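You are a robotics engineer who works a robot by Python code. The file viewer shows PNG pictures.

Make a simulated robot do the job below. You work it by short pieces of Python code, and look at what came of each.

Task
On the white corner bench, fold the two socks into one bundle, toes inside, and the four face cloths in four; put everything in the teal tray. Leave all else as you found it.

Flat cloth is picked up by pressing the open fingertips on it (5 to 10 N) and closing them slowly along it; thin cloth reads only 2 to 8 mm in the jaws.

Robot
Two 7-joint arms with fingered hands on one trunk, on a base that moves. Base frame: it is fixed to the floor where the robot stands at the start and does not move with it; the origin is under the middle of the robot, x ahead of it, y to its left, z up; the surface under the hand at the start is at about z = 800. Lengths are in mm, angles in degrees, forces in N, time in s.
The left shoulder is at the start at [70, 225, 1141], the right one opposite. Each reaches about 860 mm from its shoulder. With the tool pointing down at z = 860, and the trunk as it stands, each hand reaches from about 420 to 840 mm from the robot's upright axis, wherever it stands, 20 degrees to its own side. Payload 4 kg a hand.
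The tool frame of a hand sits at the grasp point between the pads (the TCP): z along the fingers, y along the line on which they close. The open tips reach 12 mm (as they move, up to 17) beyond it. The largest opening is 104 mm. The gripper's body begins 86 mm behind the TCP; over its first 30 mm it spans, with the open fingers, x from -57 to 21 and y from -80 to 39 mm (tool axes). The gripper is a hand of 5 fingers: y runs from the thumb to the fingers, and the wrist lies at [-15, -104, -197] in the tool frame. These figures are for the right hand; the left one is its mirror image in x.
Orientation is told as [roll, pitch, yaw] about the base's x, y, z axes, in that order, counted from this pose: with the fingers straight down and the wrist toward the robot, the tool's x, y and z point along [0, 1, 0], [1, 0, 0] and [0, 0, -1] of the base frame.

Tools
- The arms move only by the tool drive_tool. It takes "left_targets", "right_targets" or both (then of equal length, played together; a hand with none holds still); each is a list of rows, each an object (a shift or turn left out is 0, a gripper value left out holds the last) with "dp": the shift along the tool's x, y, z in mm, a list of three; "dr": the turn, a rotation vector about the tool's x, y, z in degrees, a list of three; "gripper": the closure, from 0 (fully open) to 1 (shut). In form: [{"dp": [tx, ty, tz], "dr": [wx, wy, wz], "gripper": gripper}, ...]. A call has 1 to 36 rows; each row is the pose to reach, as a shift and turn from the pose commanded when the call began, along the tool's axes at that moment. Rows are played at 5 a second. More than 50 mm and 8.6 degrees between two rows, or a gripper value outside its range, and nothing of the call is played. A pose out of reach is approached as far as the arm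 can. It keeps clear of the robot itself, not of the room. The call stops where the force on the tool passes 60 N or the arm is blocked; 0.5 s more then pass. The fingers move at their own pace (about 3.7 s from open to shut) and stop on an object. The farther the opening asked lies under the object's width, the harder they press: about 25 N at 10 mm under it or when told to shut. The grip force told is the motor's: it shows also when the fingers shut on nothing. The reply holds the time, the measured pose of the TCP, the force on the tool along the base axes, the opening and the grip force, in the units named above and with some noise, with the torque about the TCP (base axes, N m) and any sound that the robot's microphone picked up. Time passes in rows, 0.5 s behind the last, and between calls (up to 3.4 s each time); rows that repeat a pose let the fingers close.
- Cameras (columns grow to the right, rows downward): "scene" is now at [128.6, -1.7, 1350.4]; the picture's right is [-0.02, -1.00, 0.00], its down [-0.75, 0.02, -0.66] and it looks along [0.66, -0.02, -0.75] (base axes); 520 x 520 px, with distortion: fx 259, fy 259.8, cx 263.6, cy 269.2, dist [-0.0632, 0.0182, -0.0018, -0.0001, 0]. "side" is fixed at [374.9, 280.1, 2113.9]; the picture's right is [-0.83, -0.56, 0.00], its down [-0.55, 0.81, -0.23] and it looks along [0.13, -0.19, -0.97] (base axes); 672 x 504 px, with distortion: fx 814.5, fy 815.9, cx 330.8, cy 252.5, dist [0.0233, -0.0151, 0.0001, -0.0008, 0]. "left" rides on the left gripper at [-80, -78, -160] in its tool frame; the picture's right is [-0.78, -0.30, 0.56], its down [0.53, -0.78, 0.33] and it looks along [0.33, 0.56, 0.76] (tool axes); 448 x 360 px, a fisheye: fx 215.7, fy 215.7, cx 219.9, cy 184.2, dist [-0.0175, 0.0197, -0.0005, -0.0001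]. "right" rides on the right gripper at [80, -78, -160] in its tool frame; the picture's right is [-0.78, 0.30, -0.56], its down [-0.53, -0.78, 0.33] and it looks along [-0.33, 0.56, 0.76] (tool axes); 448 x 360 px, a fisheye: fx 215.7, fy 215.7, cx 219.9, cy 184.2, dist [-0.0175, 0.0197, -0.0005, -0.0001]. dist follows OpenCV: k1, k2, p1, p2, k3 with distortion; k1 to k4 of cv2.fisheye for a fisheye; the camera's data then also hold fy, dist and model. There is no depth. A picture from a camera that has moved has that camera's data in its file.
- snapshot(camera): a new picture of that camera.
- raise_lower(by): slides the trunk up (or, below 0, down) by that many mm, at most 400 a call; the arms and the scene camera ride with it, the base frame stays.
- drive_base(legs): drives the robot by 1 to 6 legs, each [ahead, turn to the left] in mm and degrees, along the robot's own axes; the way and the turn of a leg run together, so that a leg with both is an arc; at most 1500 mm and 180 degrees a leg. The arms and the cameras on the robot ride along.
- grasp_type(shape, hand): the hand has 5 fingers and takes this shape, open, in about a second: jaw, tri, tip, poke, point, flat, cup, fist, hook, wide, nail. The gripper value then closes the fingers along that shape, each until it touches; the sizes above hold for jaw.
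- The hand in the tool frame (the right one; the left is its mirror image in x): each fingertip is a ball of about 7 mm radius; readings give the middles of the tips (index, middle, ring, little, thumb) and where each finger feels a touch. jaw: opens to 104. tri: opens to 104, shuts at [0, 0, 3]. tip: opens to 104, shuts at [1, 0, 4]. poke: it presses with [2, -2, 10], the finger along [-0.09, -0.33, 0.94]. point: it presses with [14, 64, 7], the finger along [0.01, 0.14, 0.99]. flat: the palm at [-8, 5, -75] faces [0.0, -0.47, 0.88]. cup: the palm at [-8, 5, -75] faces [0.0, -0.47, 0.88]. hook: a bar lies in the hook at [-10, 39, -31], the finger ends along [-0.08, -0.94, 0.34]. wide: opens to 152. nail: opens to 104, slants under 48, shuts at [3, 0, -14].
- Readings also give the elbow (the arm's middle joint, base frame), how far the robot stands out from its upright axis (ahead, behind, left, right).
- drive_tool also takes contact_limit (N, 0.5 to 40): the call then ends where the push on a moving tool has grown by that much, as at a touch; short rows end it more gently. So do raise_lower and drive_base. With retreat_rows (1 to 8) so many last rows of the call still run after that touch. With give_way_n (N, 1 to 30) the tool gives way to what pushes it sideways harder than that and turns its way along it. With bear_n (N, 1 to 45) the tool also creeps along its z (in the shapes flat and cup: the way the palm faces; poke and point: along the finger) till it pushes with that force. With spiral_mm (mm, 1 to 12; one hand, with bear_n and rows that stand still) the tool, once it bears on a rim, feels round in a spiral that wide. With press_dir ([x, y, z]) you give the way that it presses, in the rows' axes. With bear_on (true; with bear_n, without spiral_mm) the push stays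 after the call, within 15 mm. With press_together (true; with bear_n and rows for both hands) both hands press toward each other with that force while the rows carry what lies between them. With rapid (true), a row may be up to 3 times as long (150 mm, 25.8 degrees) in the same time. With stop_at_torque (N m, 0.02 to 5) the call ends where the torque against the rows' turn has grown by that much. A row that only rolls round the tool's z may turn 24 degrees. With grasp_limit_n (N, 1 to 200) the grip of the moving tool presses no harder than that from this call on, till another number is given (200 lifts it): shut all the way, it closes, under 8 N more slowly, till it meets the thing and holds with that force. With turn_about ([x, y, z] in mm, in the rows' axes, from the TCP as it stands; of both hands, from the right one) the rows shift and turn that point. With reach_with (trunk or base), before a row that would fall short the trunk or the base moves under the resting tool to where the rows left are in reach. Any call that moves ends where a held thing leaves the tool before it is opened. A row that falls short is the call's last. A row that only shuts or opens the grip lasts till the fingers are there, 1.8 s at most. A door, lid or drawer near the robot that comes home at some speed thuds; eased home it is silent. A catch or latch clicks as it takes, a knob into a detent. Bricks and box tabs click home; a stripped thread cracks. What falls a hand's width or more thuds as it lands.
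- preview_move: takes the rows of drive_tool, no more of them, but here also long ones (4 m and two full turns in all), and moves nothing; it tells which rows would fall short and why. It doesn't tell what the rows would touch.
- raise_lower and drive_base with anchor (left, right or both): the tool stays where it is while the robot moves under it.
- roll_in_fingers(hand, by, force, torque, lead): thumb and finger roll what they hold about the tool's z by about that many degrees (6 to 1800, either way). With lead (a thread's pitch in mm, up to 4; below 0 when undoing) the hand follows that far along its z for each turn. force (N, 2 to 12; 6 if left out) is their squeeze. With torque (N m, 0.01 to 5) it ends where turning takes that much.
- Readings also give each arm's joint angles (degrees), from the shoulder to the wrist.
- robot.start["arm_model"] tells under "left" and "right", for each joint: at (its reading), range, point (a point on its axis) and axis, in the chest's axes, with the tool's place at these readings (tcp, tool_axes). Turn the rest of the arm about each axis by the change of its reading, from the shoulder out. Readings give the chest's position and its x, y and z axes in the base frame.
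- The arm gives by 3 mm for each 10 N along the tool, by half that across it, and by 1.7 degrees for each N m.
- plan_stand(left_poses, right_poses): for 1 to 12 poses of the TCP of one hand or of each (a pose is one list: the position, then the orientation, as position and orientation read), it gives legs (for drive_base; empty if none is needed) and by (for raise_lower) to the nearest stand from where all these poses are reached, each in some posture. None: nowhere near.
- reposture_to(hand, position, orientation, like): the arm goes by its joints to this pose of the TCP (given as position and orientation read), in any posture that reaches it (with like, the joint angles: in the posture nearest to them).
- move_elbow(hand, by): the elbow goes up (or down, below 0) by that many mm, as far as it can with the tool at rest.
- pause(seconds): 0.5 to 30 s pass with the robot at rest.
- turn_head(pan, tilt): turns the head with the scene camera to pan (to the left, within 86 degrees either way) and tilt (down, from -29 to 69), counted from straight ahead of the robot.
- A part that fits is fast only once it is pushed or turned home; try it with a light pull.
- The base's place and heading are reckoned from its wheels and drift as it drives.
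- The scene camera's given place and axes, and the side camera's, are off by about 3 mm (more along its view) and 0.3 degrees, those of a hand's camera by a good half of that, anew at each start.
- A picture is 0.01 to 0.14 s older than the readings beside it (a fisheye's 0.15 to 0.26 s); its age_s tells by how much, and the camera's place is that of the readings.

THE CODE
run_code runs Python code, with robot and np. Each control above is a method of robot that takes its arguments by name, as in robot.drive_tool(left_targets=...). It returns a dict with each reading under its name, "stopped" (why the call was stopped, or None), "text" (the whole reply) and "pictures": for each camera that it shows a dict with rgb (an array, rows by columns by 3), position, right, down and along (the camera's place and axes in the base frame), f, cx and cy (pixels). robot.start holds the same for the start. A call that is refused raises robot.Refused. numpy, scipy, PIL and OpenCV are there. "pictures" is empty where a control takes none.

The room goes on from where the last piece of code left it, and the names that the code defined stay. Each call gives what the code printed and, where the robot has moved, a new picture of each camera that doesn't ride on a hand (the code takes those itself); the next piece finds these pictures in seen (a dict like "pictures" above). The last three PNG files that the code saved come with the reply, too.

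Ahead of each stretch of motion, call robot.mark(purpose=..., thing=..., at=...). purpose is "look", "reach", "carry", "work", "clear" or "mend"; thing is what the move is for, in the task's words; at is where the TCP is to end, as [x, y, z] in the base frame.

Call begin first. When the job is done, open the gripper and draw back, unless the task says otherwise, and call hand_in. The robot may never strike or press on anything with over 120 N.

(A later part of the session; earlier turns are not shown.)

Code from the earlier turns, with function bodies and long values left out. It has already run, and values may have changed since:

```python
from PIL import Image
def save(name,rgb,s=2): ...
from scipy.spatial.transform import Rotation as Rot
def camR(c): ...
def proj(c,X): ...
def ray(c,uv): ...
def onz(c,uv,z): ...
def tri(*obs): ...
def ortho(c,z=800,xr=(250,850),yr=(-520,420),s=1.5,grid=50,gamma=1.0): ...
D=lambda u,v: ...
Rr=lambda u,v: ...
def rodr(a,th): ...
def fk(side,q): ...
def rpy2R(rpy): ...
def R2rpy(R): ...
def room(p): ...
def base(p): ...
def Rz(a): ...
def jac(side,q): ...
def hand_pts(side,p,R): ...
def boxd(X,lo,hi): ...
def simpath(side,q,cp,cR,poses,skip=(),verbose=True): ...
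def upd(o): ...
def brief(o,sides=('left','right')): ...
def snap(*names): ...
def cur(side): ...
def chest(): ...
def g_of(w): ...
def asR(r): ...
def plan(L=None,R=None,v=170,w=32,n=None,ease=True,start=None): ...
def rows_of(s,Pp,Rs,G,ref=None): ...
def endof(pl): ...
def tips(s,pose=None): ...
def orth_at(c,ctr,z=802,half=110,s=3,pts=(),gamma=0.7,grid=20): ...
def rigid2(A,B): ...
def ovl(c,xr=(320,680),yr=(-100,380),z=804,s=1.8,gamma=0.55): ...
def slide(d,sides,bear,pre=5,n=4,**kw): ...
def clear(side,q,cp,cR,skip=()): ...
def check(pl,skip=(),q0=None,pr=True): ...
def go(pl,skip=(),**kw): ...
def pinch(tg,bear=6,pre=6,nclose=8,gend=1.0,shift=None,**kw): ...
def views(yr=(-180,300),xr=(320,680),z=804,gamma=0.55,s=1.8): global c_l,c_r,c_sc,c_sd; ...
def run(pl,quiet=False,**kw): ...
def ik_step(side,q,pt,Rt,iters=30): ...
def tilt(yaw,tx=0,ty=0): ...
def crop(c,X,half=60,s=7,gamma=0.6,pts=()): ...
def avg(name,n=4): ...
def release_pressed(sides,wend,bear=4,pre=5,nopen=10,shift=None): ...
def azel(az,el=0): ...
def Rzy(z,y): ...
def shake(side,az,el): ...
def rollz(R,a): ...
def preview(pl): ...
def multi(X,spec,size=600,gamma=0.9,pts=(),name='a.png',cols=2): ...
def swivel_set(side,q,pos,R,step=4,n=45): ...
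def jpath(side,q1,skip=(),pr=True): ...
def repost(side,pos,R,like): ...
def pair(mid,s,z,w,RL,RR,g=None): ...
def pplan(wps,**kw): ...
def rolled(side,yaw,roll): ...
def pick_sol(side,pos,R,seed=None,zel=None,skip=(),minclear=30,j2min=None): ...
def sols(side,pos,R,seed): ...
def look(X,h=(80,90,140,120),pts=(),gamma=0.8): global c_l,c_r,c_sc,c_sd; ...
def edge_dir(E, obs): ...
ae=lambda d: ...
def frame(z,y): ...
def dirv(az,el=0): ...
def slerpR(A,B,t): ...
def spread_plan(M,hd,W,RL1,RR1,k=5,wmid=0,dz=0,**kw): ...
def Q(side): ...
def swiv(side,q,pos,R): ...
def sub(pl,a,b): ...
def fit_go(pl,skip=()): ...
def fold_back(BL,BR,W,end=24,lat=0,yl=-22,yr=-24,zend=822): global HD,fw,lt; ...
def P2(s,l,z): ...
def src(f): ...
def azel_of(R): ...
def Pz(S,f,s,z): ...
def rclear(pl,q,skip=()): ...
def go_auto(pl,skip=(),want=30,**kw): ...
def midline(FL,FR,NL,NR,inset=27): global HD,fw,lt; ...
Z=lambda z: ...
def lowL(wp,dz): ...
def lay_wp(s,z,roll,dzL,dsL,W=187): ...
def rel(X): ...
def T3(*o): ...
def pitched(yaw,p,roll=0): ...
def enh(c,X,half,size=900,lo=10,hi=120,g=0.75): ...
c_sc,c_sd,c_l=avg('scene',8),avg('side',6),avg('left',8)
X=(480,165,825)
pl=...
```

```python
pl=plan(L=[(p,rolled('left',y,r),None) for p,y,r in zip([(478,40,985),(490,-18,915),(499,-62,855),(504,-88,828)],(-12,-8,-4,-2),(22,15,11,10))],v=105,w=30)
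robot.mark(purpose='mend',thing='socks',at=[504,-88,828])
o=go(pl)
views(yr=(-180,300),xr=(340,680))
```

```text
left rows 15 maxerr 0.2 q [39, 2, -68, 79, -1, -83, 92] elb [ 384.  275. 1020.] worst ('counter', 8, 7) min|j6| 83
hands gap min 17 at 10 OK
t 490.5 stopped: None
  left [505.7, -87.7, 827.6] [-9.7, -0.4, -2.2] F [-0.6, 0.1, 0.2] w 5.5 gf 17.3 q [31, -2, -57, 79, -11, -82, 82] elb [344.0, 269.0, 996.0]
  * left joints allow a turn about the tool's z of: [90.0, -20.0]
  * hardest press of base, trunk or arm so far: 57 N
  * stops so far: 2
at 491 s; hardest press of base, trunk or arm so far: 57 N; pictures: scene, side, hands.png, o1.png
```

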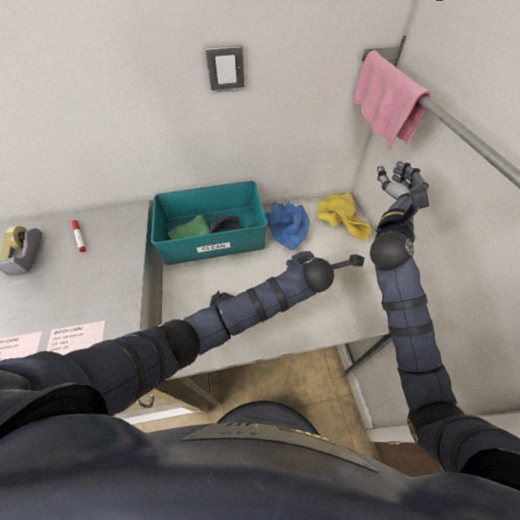

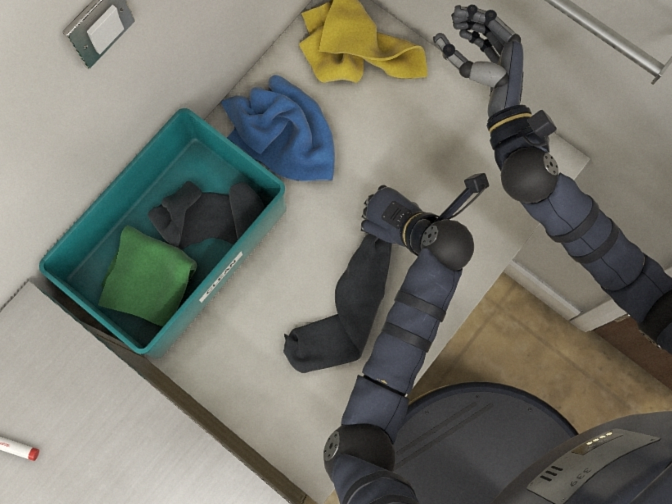

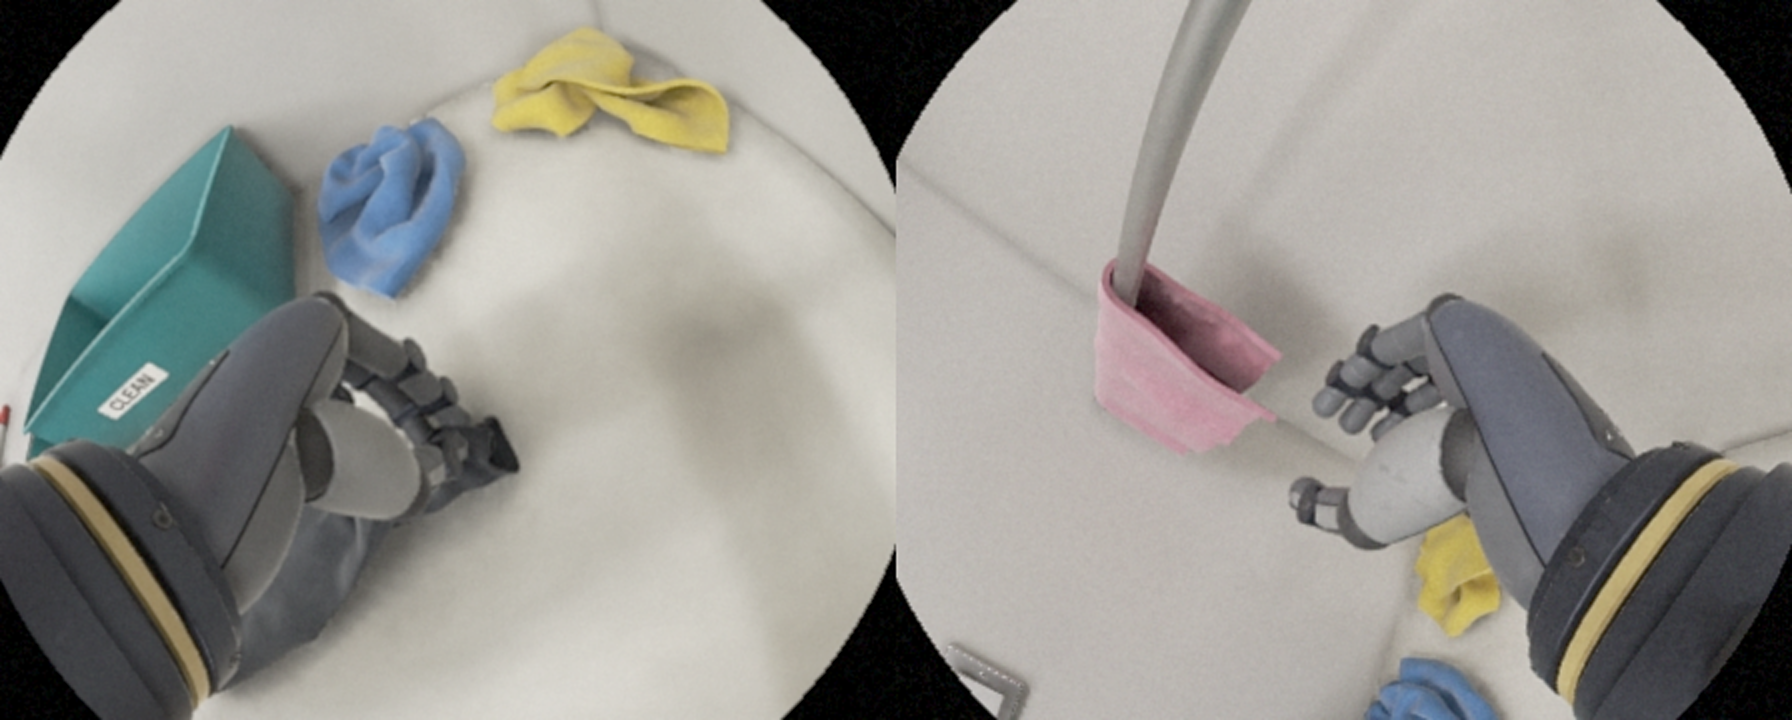

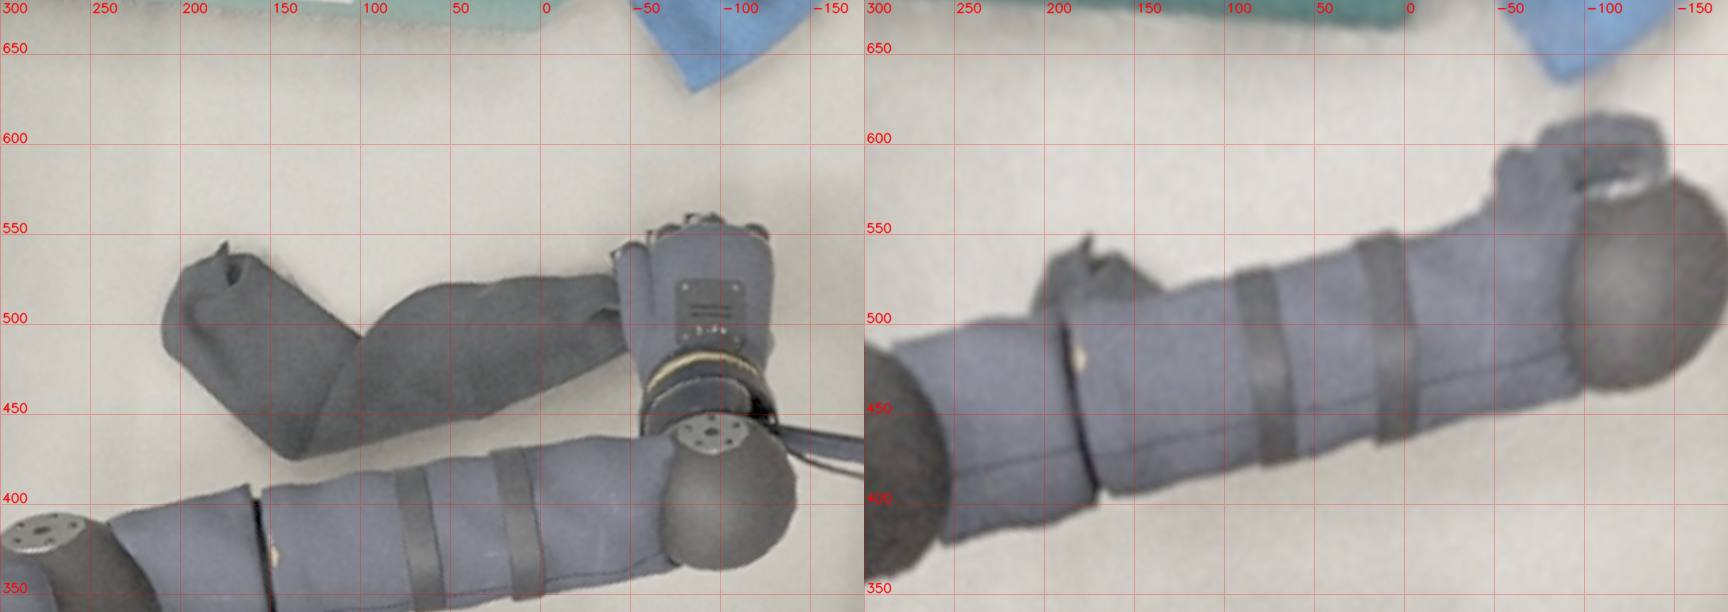

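```python
pL,RL=cur('left')
pl=plan(L=[(pL+[0,-3,0],RL,g_of(44)),(pL+[-2,6,45],rolled('left',-10,9),g_of(52))],v=70)
robot.mark(purpose='clear',thing='socks',at=(pL+[-2,6,45]).round().tolist())
o=go(pl)
views(yr=(-180,300),xr=(340,680))
```

```text
left rows 12 maxerr 0.2 q [42, 6, -69, 88, 6, -85, 84] elb [ 409.  291. 1035.] worst ('counter', 56, 0) min|j6| 82
hands gap min 0 at 11 NOT OK
Traceback (most recent call last):
  File "code213", line 5, in <module>
    o=go(pl)
  File "code19", line 37, in go
    if not r['ok']: raise RuntimeError('clearance check failed; nothing moved')
                    ^^^^^^^^^^^^^^^^^^^^^^^^^^^^^^^^^^^^^^^^^^^^^^^^^^^^^^^^^^^
RuntimeError: clearance check failed; nothing moved
at 491 s; hardest press of base, trunk or arm so far: 57 N; pictures: none, as the robot has not moved
```

```python
pl=plan(L=[(pL+[0,0,0],RL,g_of(44)),(pL+[-3,22,28],rolled('left',-4,11),g_of(50)),(pL+[-10,70,55],rolled('left',-18,10),g_of(50))],v=85)
robot.mark(purpose='clear',thing='socks',at=(pL+[-10,70,55]).round().tolist())
o=go(pl)
views(yr=(-180,300),xr=(340,680))
```

```text
left rows 14 maxerr 0.2 q [29, 15, -55, 104, 3, -84, 67] elb [374. 360. 997.] worst ('counter', 13, 12) min|j6| 82
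hands gap min 18 at 9 OK
t 495.5 stopped: None
  left [495.0, -17.1, 881.8] [-10.1, 0.3, -17.9] F [0.0, -0.6, 0.4] w 47.7 gf 0.0 q [29, 14, -55, 104, 3, -84, 67] elb [372.0, 360.0, 995.0]
  * left joints allow a turn about the tool's z of: [230.0, -50.0]
  * hardest press of base, trunk or arm so far: 57 N
  * stops so far: 2
at 496 s; hardest press of base, trunk or arm so far: 57 N; pictures: scene, side, hands.png, o1.png
```

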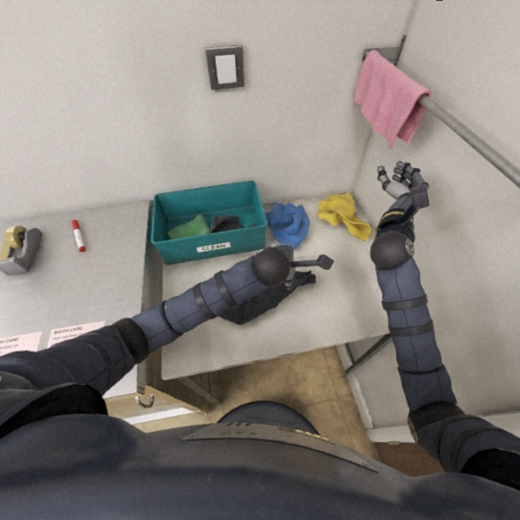

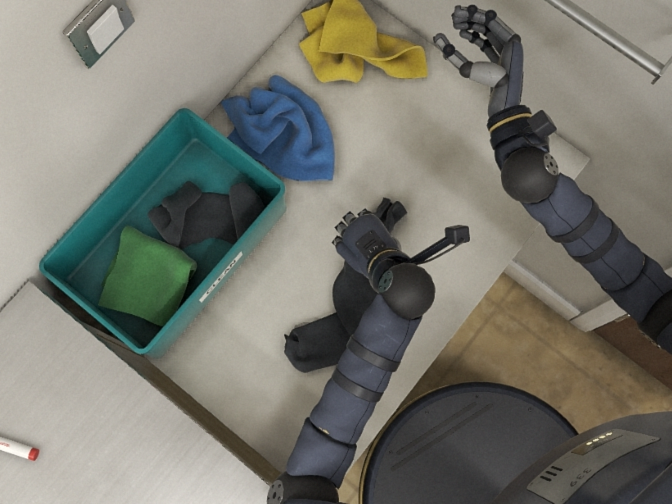

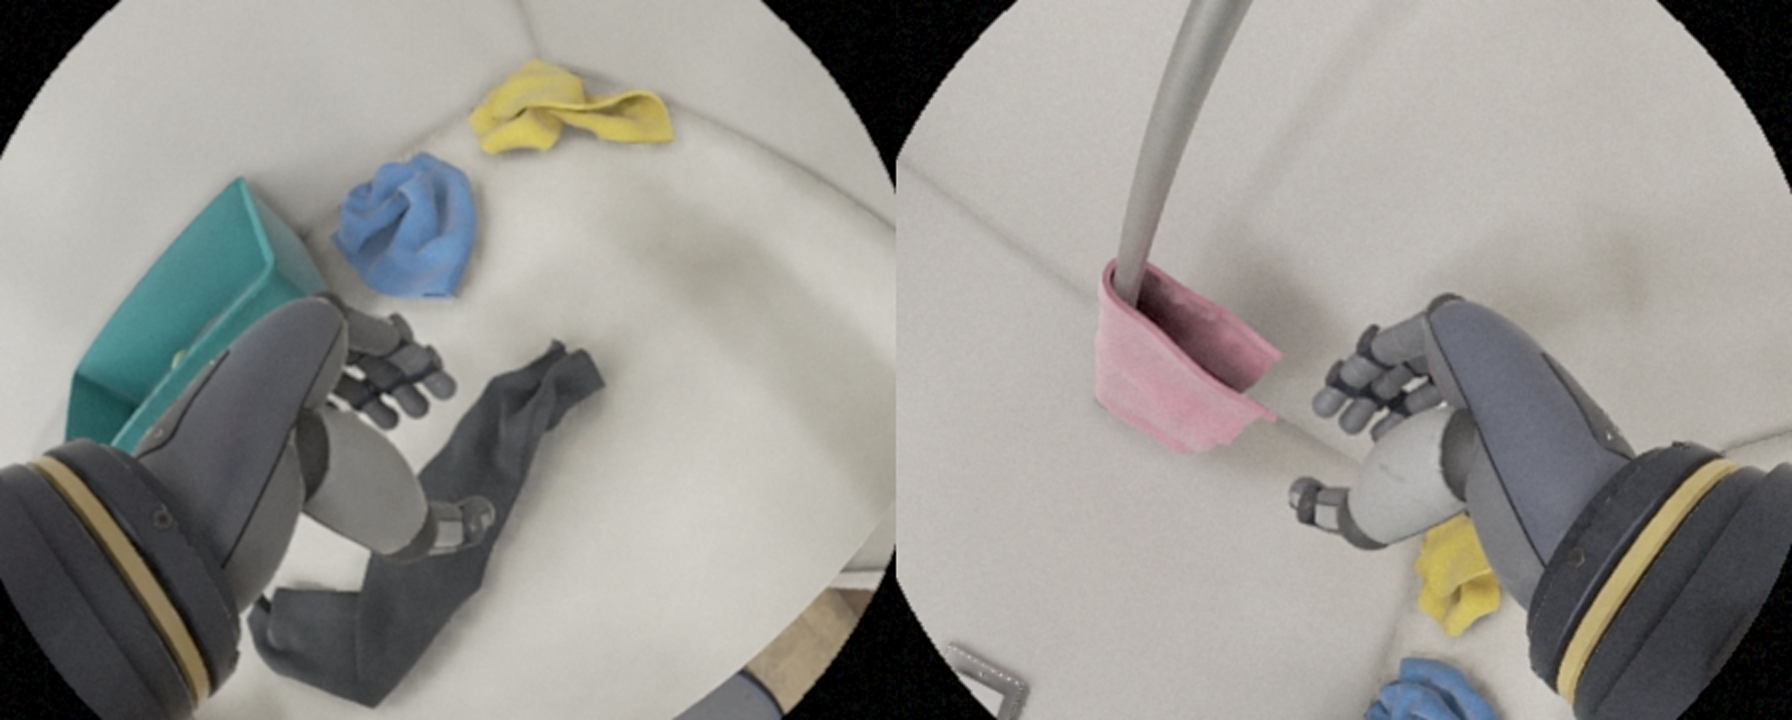

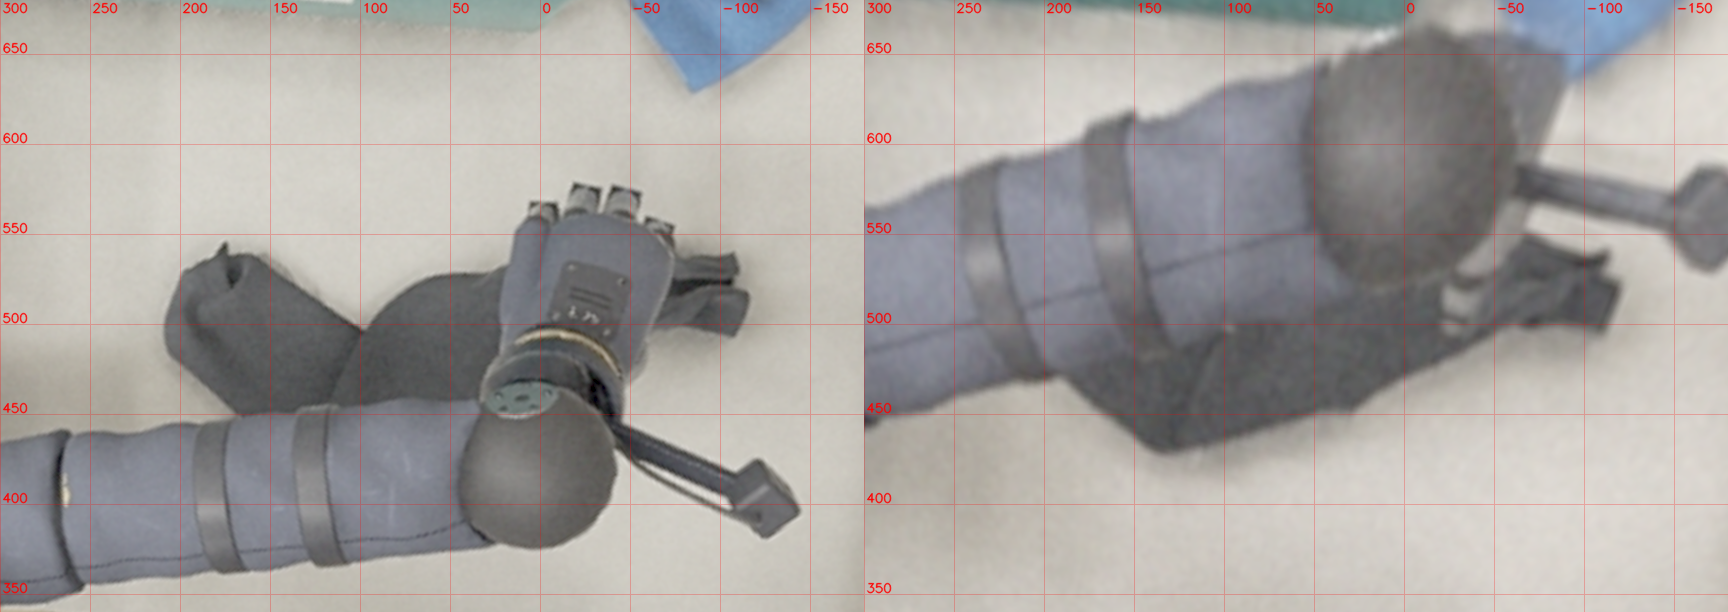

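```python
RL=rolled('left',-82,3)
pl=plan(L=[((505,-60,872),rolled('left',-62,5),g_of(48)),((511,-79,850),RL,g_of(48)),((511,-79,832),RL,g_of(48))],v=90,w=38)
robot.mark(purpose='mend',thing='socks',at=[511,-79,816])
o=go(pl)
views(yr=(-180,300),xr=(340,680))
```

```text
left rows 11 maxerr 0.2 q [47, 14, -67, 75, 54, -51, -6] elb [ 440.  326. 1056.] worst ('counter', 14, 0) min|j6| 51
hands gap min 48 at 0 OK
t 498.1 stopped: None
  left [511.3, -80.0, 832.7] [-2.8, 0.0, -81.7] F [1.2, 0.6, -0.8] w 47.7 gf 0.0 q [46, 14, -67, 75, 53, -51, -6] elb [439.0, 326.0, 1055.0]
  * left joints allow a turn about the tool's z of: [70.0, -100.0]
  * hardest press of base, trunk or arm so far: 57 N
  * stops so far: 2
at 498 s; hardest press of base, trunk or arm so far: 57 N; pictures: scene, side, hands.png, o1.png
```

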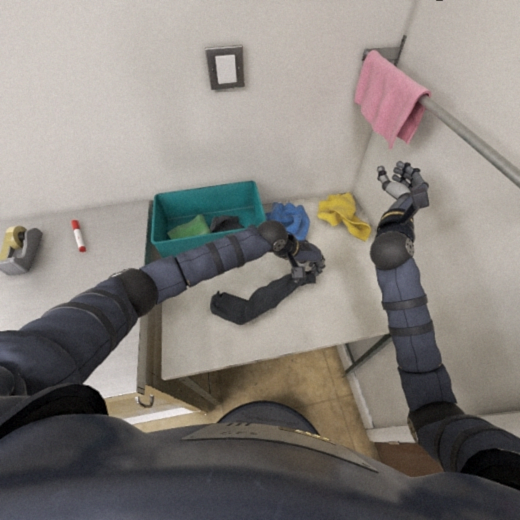

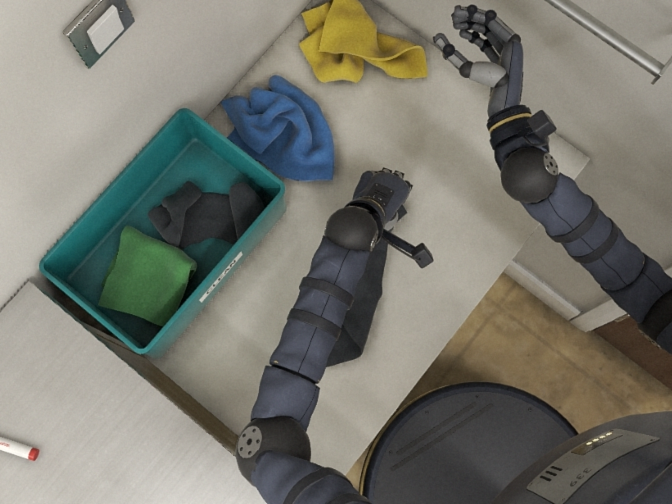

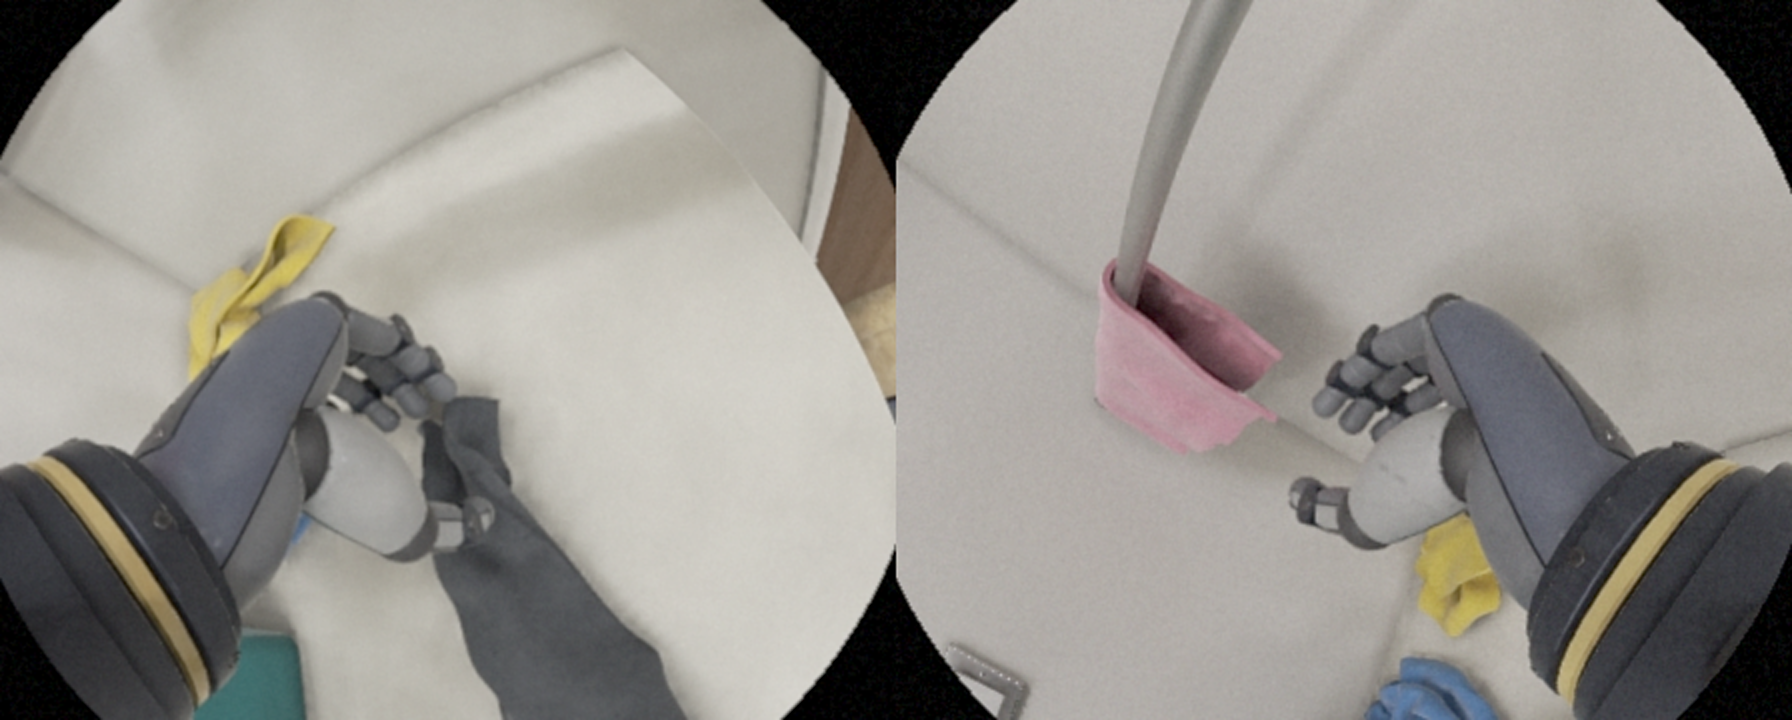

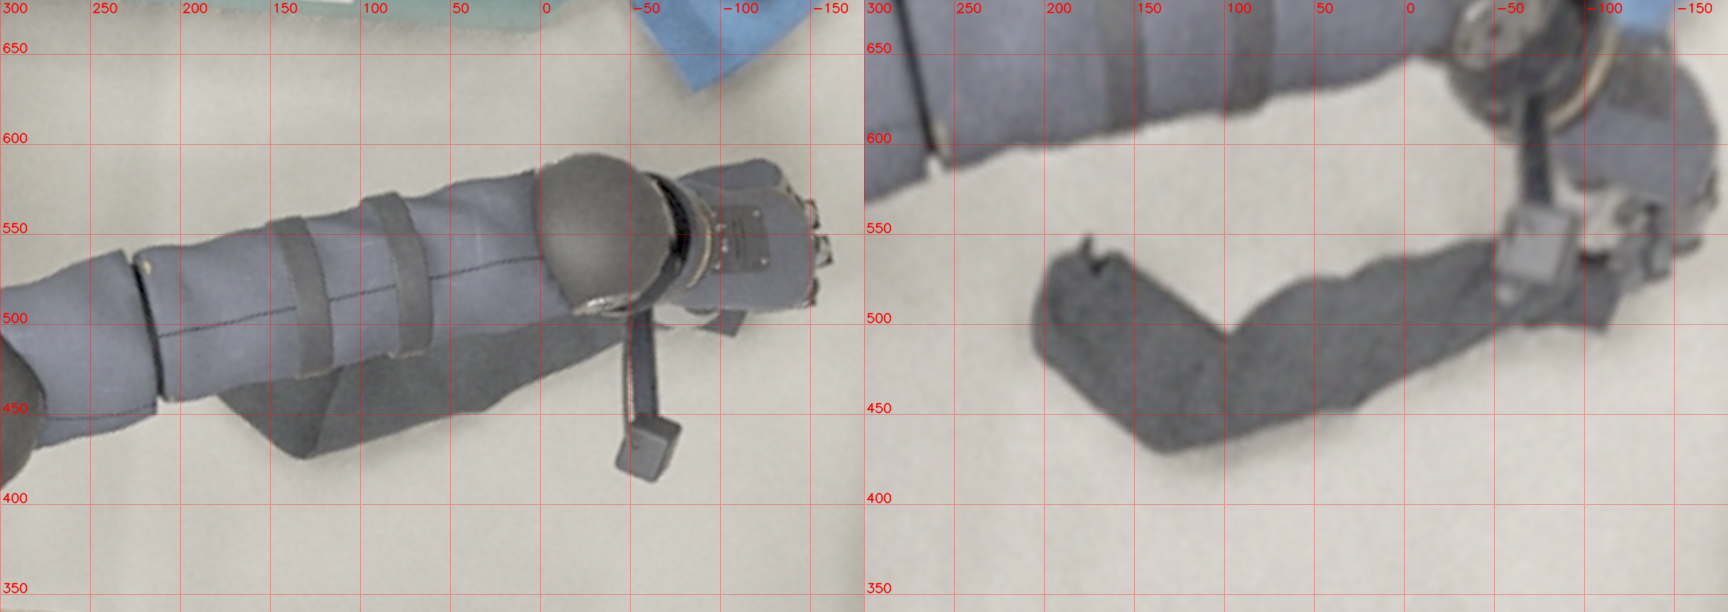

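```python
robot.mark(purpose='mend',thing='socks',at=[511,-72,814])
o=pinch({'left':[511,-72,819]},bear=7,pre=5,nclose=9,grasp_limit_n=15)
pL,RL=cur('left')
wp=[(pL+[-6,8,45],rolled('left',-78,3),None),((470,10,945),rolled('left',-52,3),None),((440,85,985),rolled('left',-24,3),None),((478,135,945),rolled('left',0,3),None)]
pl=plan(L=wp,v=110,w=36)
r=check(pl); preview(pl)
look(pL,h=(40,60,80,0),gamma=0.5)
```

```text
t 503.3 stopped: None
  left [511.1, -72.2, 811.0] [-2.7, -0.4, -81.7] F [0.4, 1.7, 7.3] w 16.3 gf 14.9 q [44, 14, -67, 74, 53, -48, -8] elb [432.0, 331.0, 1048.0]
  * left_mean force: [1.17, 1.41, 6.54]
  * right_mean force: [1.04, -1.62, 0.35]
  * left joints allow a turn about the tool's z of: [60.0, -90.0]
  * hardest press of base, trunk or arm so far: 57 N
  * stops so far: 2
left rows 17 maxerr 0.2 q [29, 31, -55, 131, 5, -111, 81] elb [ 392.  447. 1022.] worst ('counter', 38, 16) min|j6| 49
hands gap min 91 at 4 OK
preview: every row is in reach
at 503 s; hardest press of base, trunk or arm so far: 57 N; pictures: scene, side, a.png
```

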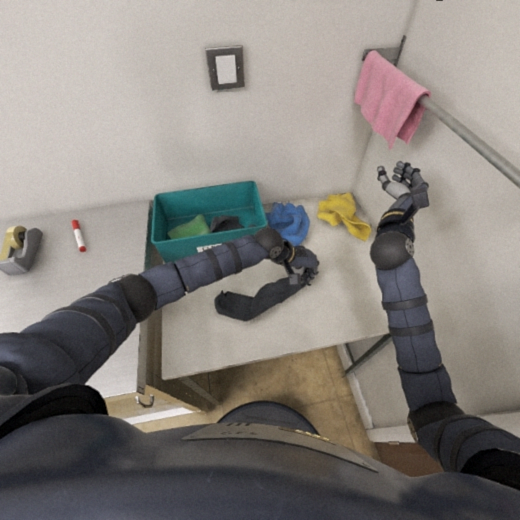

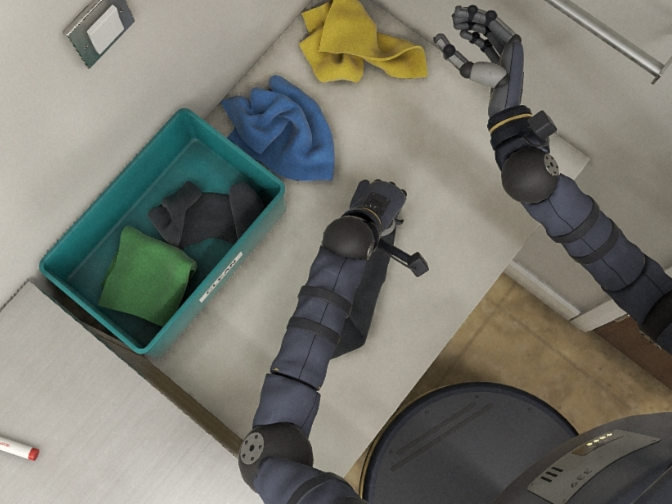

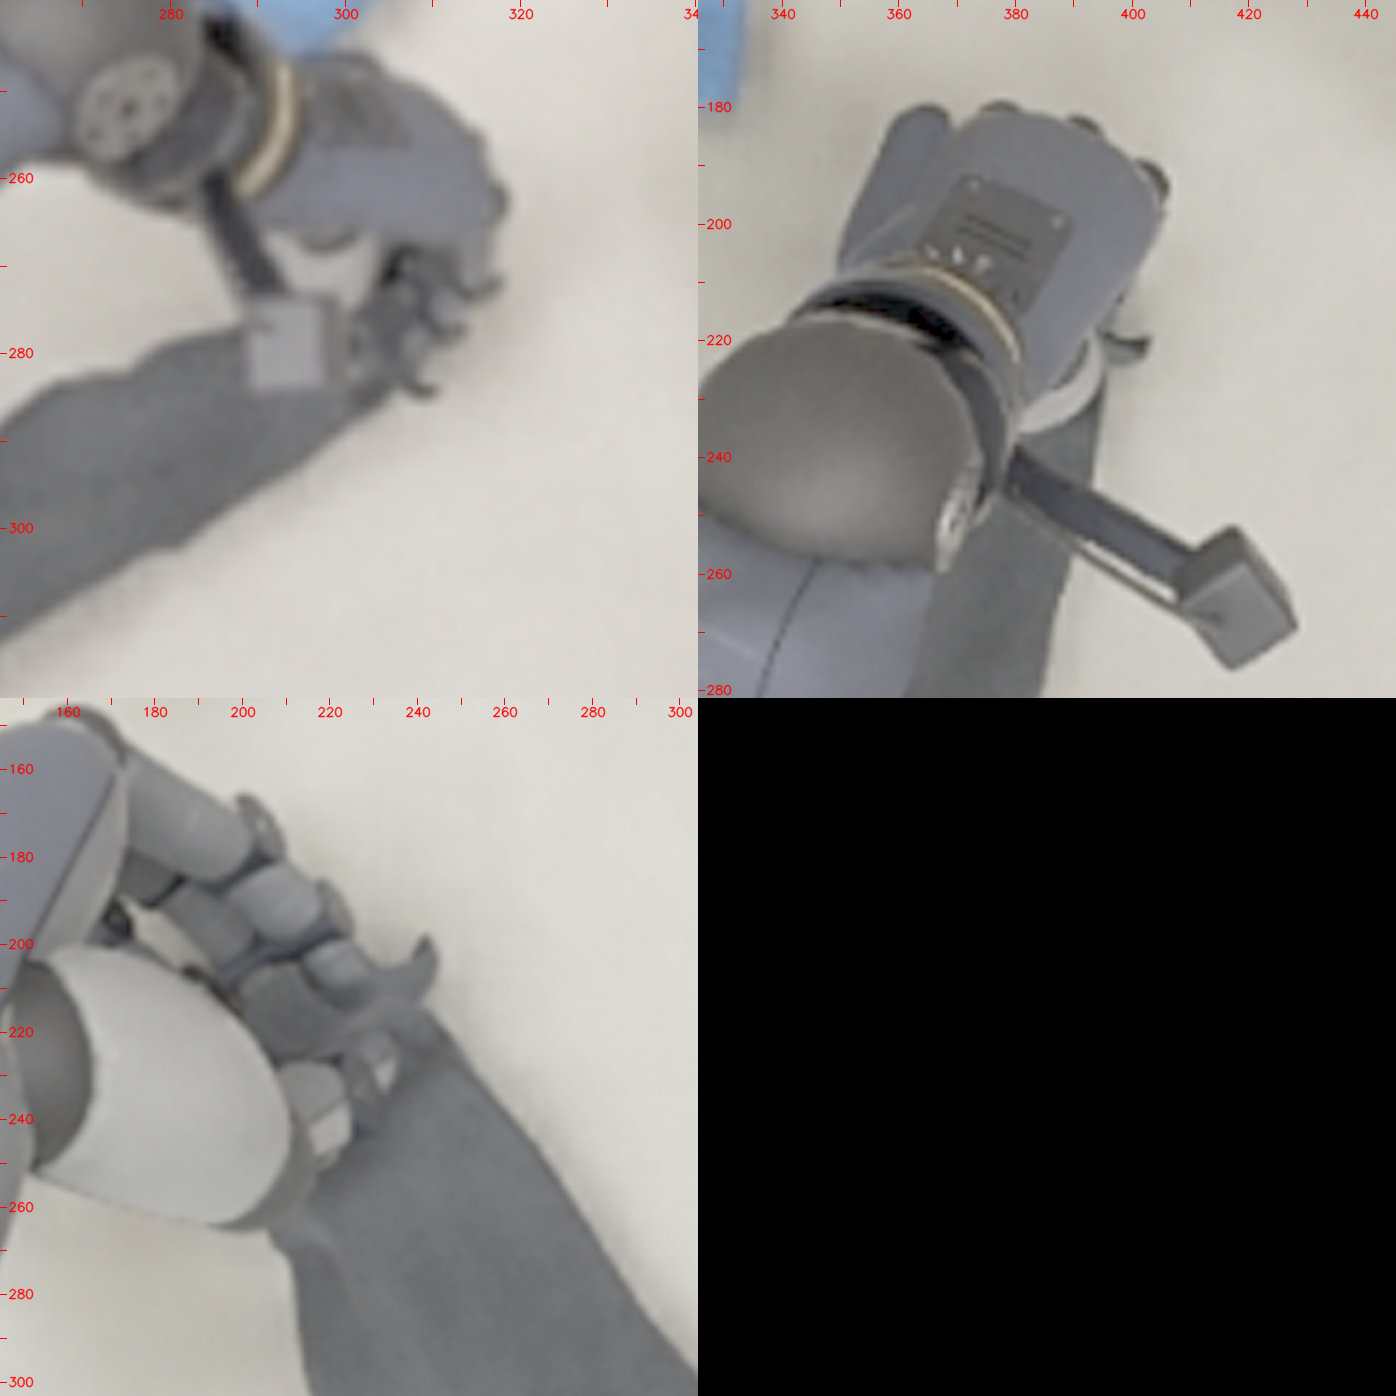

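```python
wp=[(pL+[-6,8,45],rolled('left',-78,3),None),((468,0,925),rolled('left',-56,6),None),((438,58,962),rolled('left',-32,10),None)]
pl=plan(L=wp,v=110,w=36)
robot.mark(purpose='mend',thing='socks',at=[438,58,962])
o=go(pl)
c_sc,c_sd,c_l=avg('scene',8),avg('side',6),avg('left',8)
X=(480,115,845)
Image.fromarray(np.hstack([enh(c_sc,X,42,640,hi=130),enh(c_sd,X,75,640,hi=130),enh(c_l,X,75,640,hi=150)])).save('a.png')
```

```text
left rows 12 maxerr 0.1 q [31, 30, -55, 131, 19, -91, 62] elb [ 403.  438. 1028.] worst ('counter', 44, 11) min|j6| 49
hands gap min 95 at 4 OK
t 506.1 stopped: None
  left [438.5, 58.5, 959.3] [-9.9, 0.3, -32.1] F [1.3, 0.0, -1.2] w 11.1 gf 15.2 q [30, 30, -55, 130, 18, -91, 62] elb [400.0, 438.0, 1026.0]
  * left joints allow a turn about the tool's z of: [250.0, -30.0]
  * hardest press of base, trunk or arm so far: 57 N
  * stops so far: 2
at 506 s; hardest press of base, trunk or arm so far: 57 N; pictures: scene, side, a.png
```

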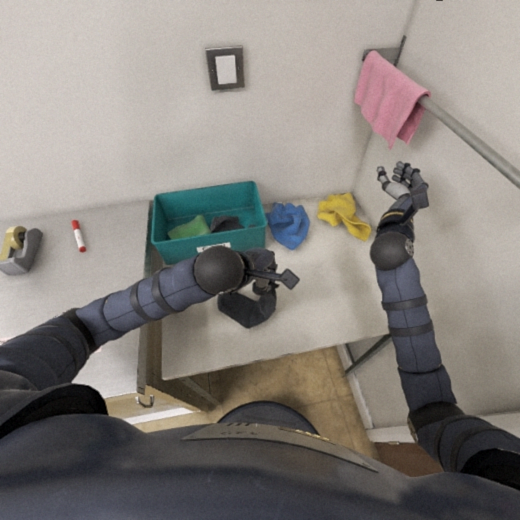

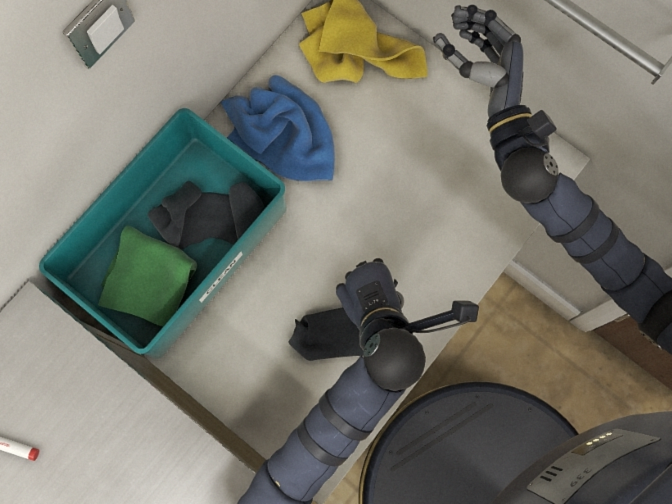

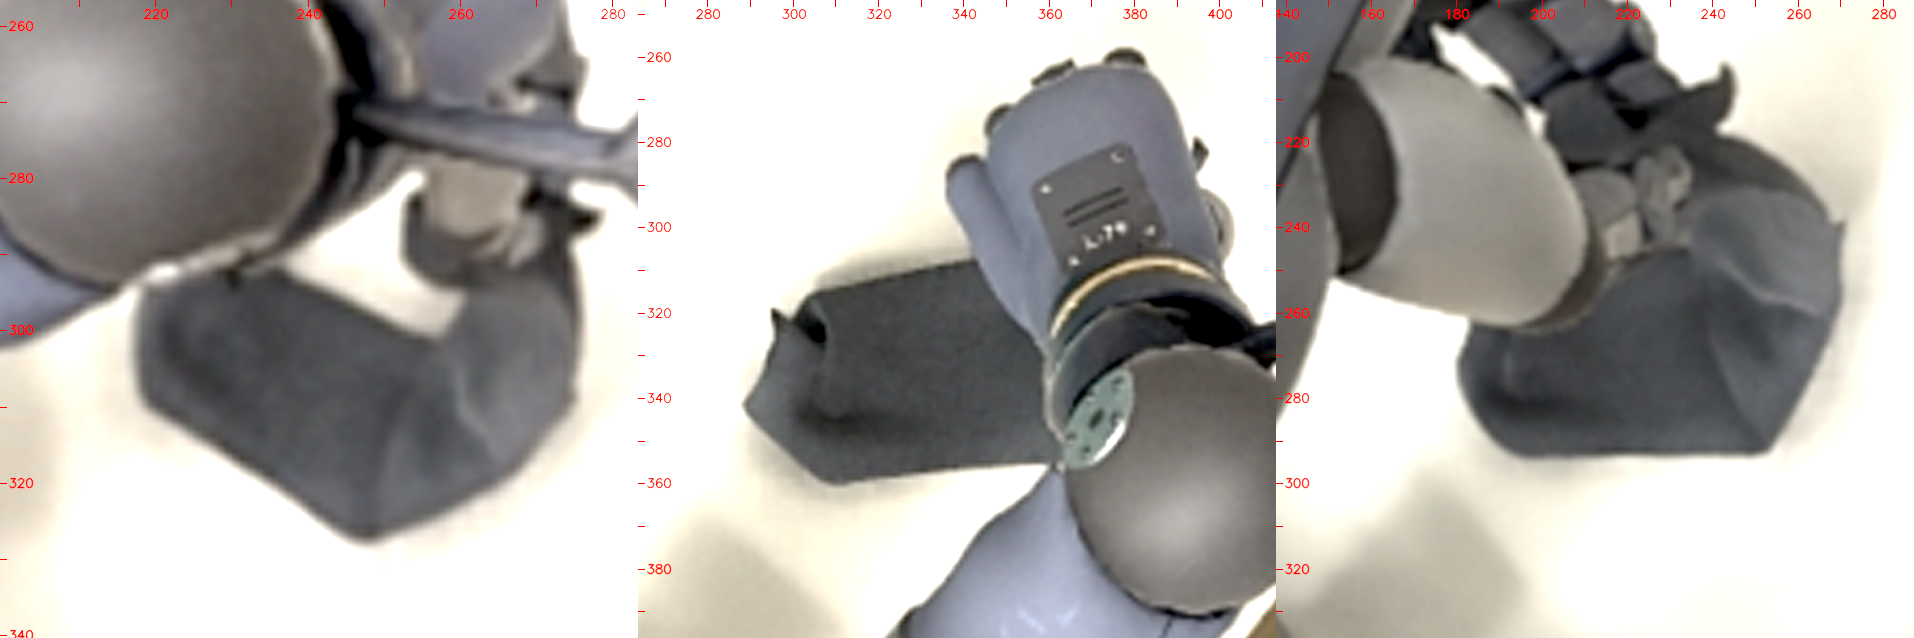

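```python
def rp(yaw,roll,p):  # rolled, then tips tipped forward by p
    return Rot.from_rotvec(dirv(yaw-90)*p,degrees=True).as_matrix()@rolled('left',yaw,roll)
print(rp(0,0,15)[:,2].round(2))
for x0,y0,ro in [(385,-36,22),(395,-30,20),(380,-45,25)]:
    wp=[((410,64,992),rolled('left',-33,16),None),((x0,62,978),rolled('left',y0,ro),None),((425,92,968),rp(-18,16,3),None),((482,142,912),rp(2,12,8),None),((520,177,855),rp(16,8,10),None),((534,190,828),rp(22,6,10),None)]
    pl=plan(L=wp,v=100,w=32); print(x0,y0,ro); r=check(pl); preview(pl)
```

```text
[ 0.26 -0.   -0.97]
385 -36 22
left rows 19 maxerr 0.2 q [12, 30, -50, 112, -20, -97, 96] elb [321. 474. 989.] worst ('counter', 5, 18) min|j6| 84
hands gap min 146 at 0 OK
preview: every row is in reach
395 -30 20
left rows 18 maxerr 0.2 q [12, 30, -51, 112, -19, -97, 97] elb [324. 474. 990.] worst ('counter', 6, 17) min|j6| 90
hands gap min 146 at 0 OK
preview: every row is in reach
380 -45 25
left rows 21 maxerr 0.1 q [11, 29, -50, 112, -20, -96, 96] elb [318. 473. 987.] worst ('counter', 3, 20) min|j6| 76
hands gap min 145 at 0 OK
preview: every row is in reach
at 506 s; hardest press of base, trunk or arm so far: 57 N; pictures: scene, side
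```

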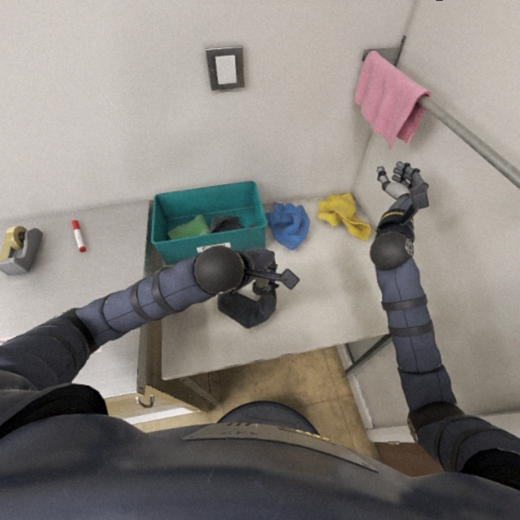

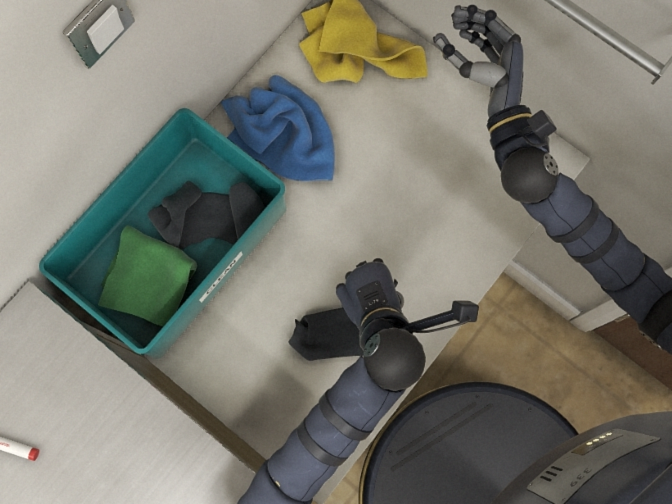

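```python
pl=plan(L=[((412,62,1000),rolled('left',-33,16),None),((378,58,975),rolled('left',-36,23),None)],v=90,w=32)
robot.mark(purpose='mend',thing='socks',at=[378,58,975])
o=go(pl)
c_sc,c_sd,c_l=avg('scene',8),avg('side',6),avg('left',8)
X=(450,105,835)
Image.fromarray(np.hstack([enh(c_sc,X,48,640,hi=130),enh(c_sd,X,80,640,hi=130),enh(c_l,X,80,640,hi=150)])).save('a.png')
```

```text
left rows 7 maxerr 0.2 q [22, 33, -51, 139, 21, -82, 65] elb [ 370.  471. 1015.] worst ('counter', 31, 6) min|j6| 82
hands gap min 145 at 0 OK
t 508.2 stopped: None
  left [378.2, 58.1, 974.7] [-22.9, -0.1, -36.3] F [1.4, 0.2, -0.8] w 7.8 gf 14.7 q [22, 33, -51, 139, 21, -82, 64] elb [368.0, 471.0, 1014.0]
  * left joints allow a turn about the tool's z of: [250.0, -40.0]
  * hardest press of base, trunk or arm so far: 57 N
  * stops so far: 2
at 508 s; hardest press of base, trunk or arm so far: 57 N; pictures: scene, side, a.png
```

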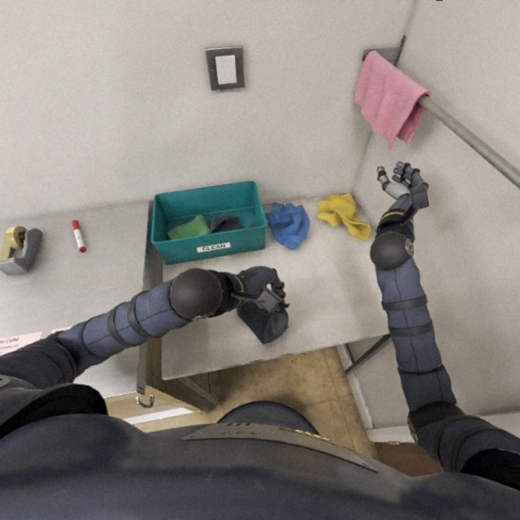

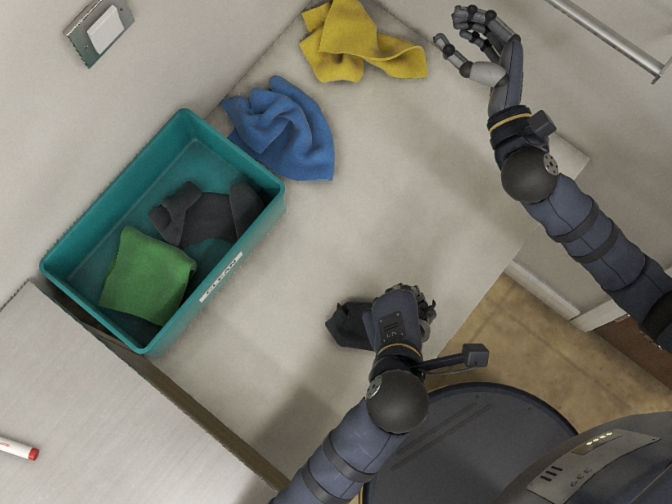

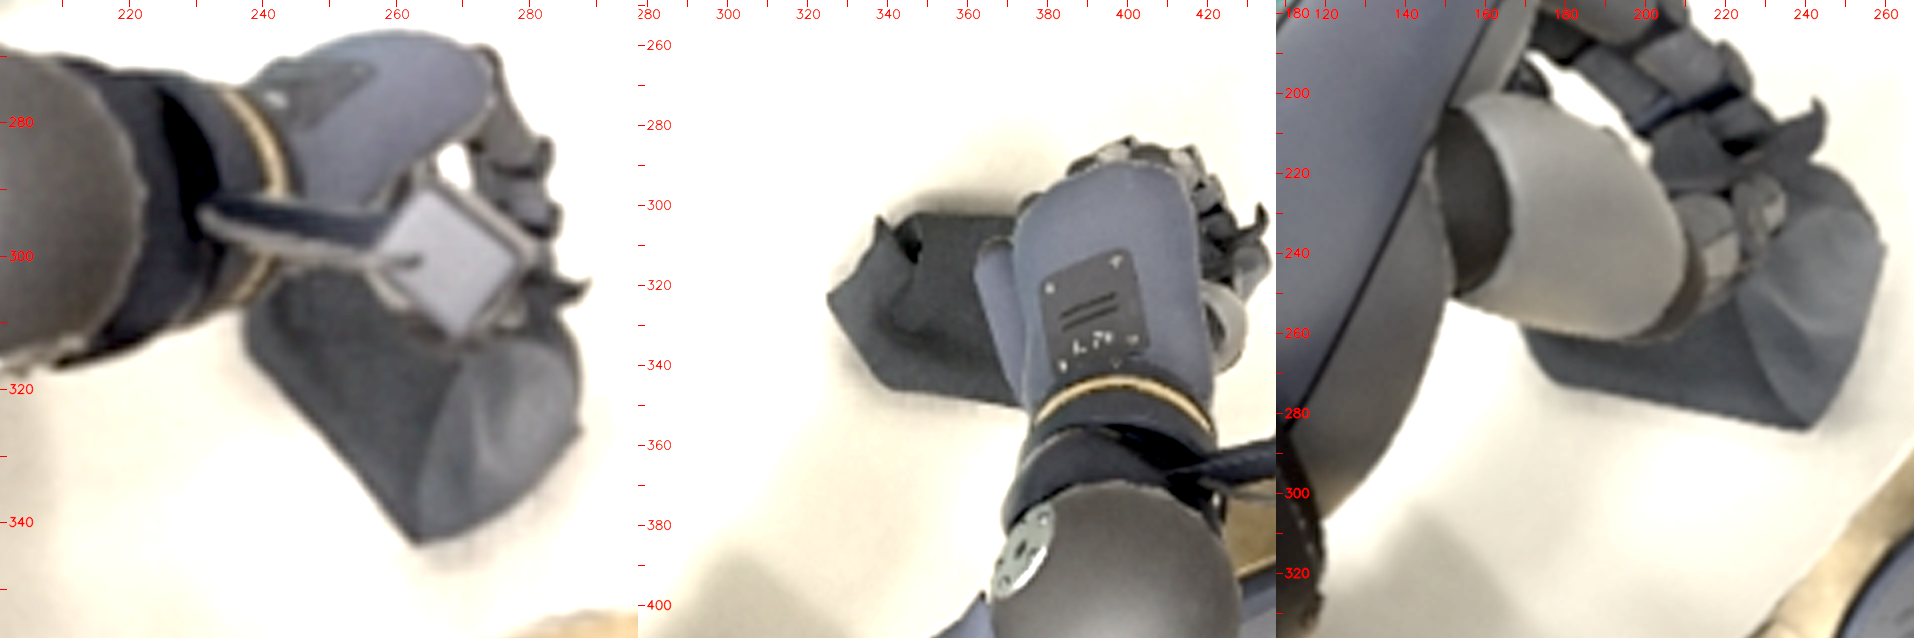

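```python
A=tri((c_sc,(263,343)),(c_l,(240,284)))[0]; B=tri((c_sc,(287,326)),(c_l,(260,239)))[0]
print(A.round(),B.round())
for px in [(338,303),(325,322),(339,345),(348,302),(372,302),(372,350)]: print(px,onz(c_sd,px,810).round())
```

```text
[362.  92. 805.] [364.  29. 873.]
(338, 303) [501.  85. 810.]
(325, 322) [501. 122. 810.]
(339, 345) [462. 140. 810.]
(348, 302) [489.  74. 810.]
(372, 302) [457.  53. 810.]
(372, 350) [414. 117. 810.]
at 508 s; hardest press of base, trunk or arm so far: 57 N; pictures: none, as the robot has not moved
```

```python
wp=[((405,66,955),rp(-22,18,3),None),((450,87,900),rp(-2,13,7),None),((488,106,852),rp(13,8,9),None),((503,114,830),rp(18,6,9),None)]
pl=plan(L=wp,v=95,w=32)
robot.mark(purpose='mend',thing='socks',at=[503,114,830])
o=go(pl)
views(yr=(-180,300),xr=(300,640),gamma=0.45)
```

```text
left rows 13 maxerr 0.1 q [14, 18, -54, 107, -24, -99, 93] elb [312. 410. 969.] worst ('counter', -15, 11) min|j6| 83
hands gap min 120 at 8 NOT OK
Traceback (most recent call last):
  File "code221", line 5, in <module>
    o=go(pl)
  File "code19", line 37, in go
    if not r['ok']: raise RuntimeError('clearance check failed; nothing moved')
                    ^^^^^^^^^^^^^^^^^^^^^^^^^^^^^^^^^^^^^^^^^^^^^^^^^^^^^^^^^^^
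RuntimeError: clearance check failed; nothing moved
at 508 s; hardest press of base, trunk or arm so far: 57 N; pictures: none, as the robot has not moved
```

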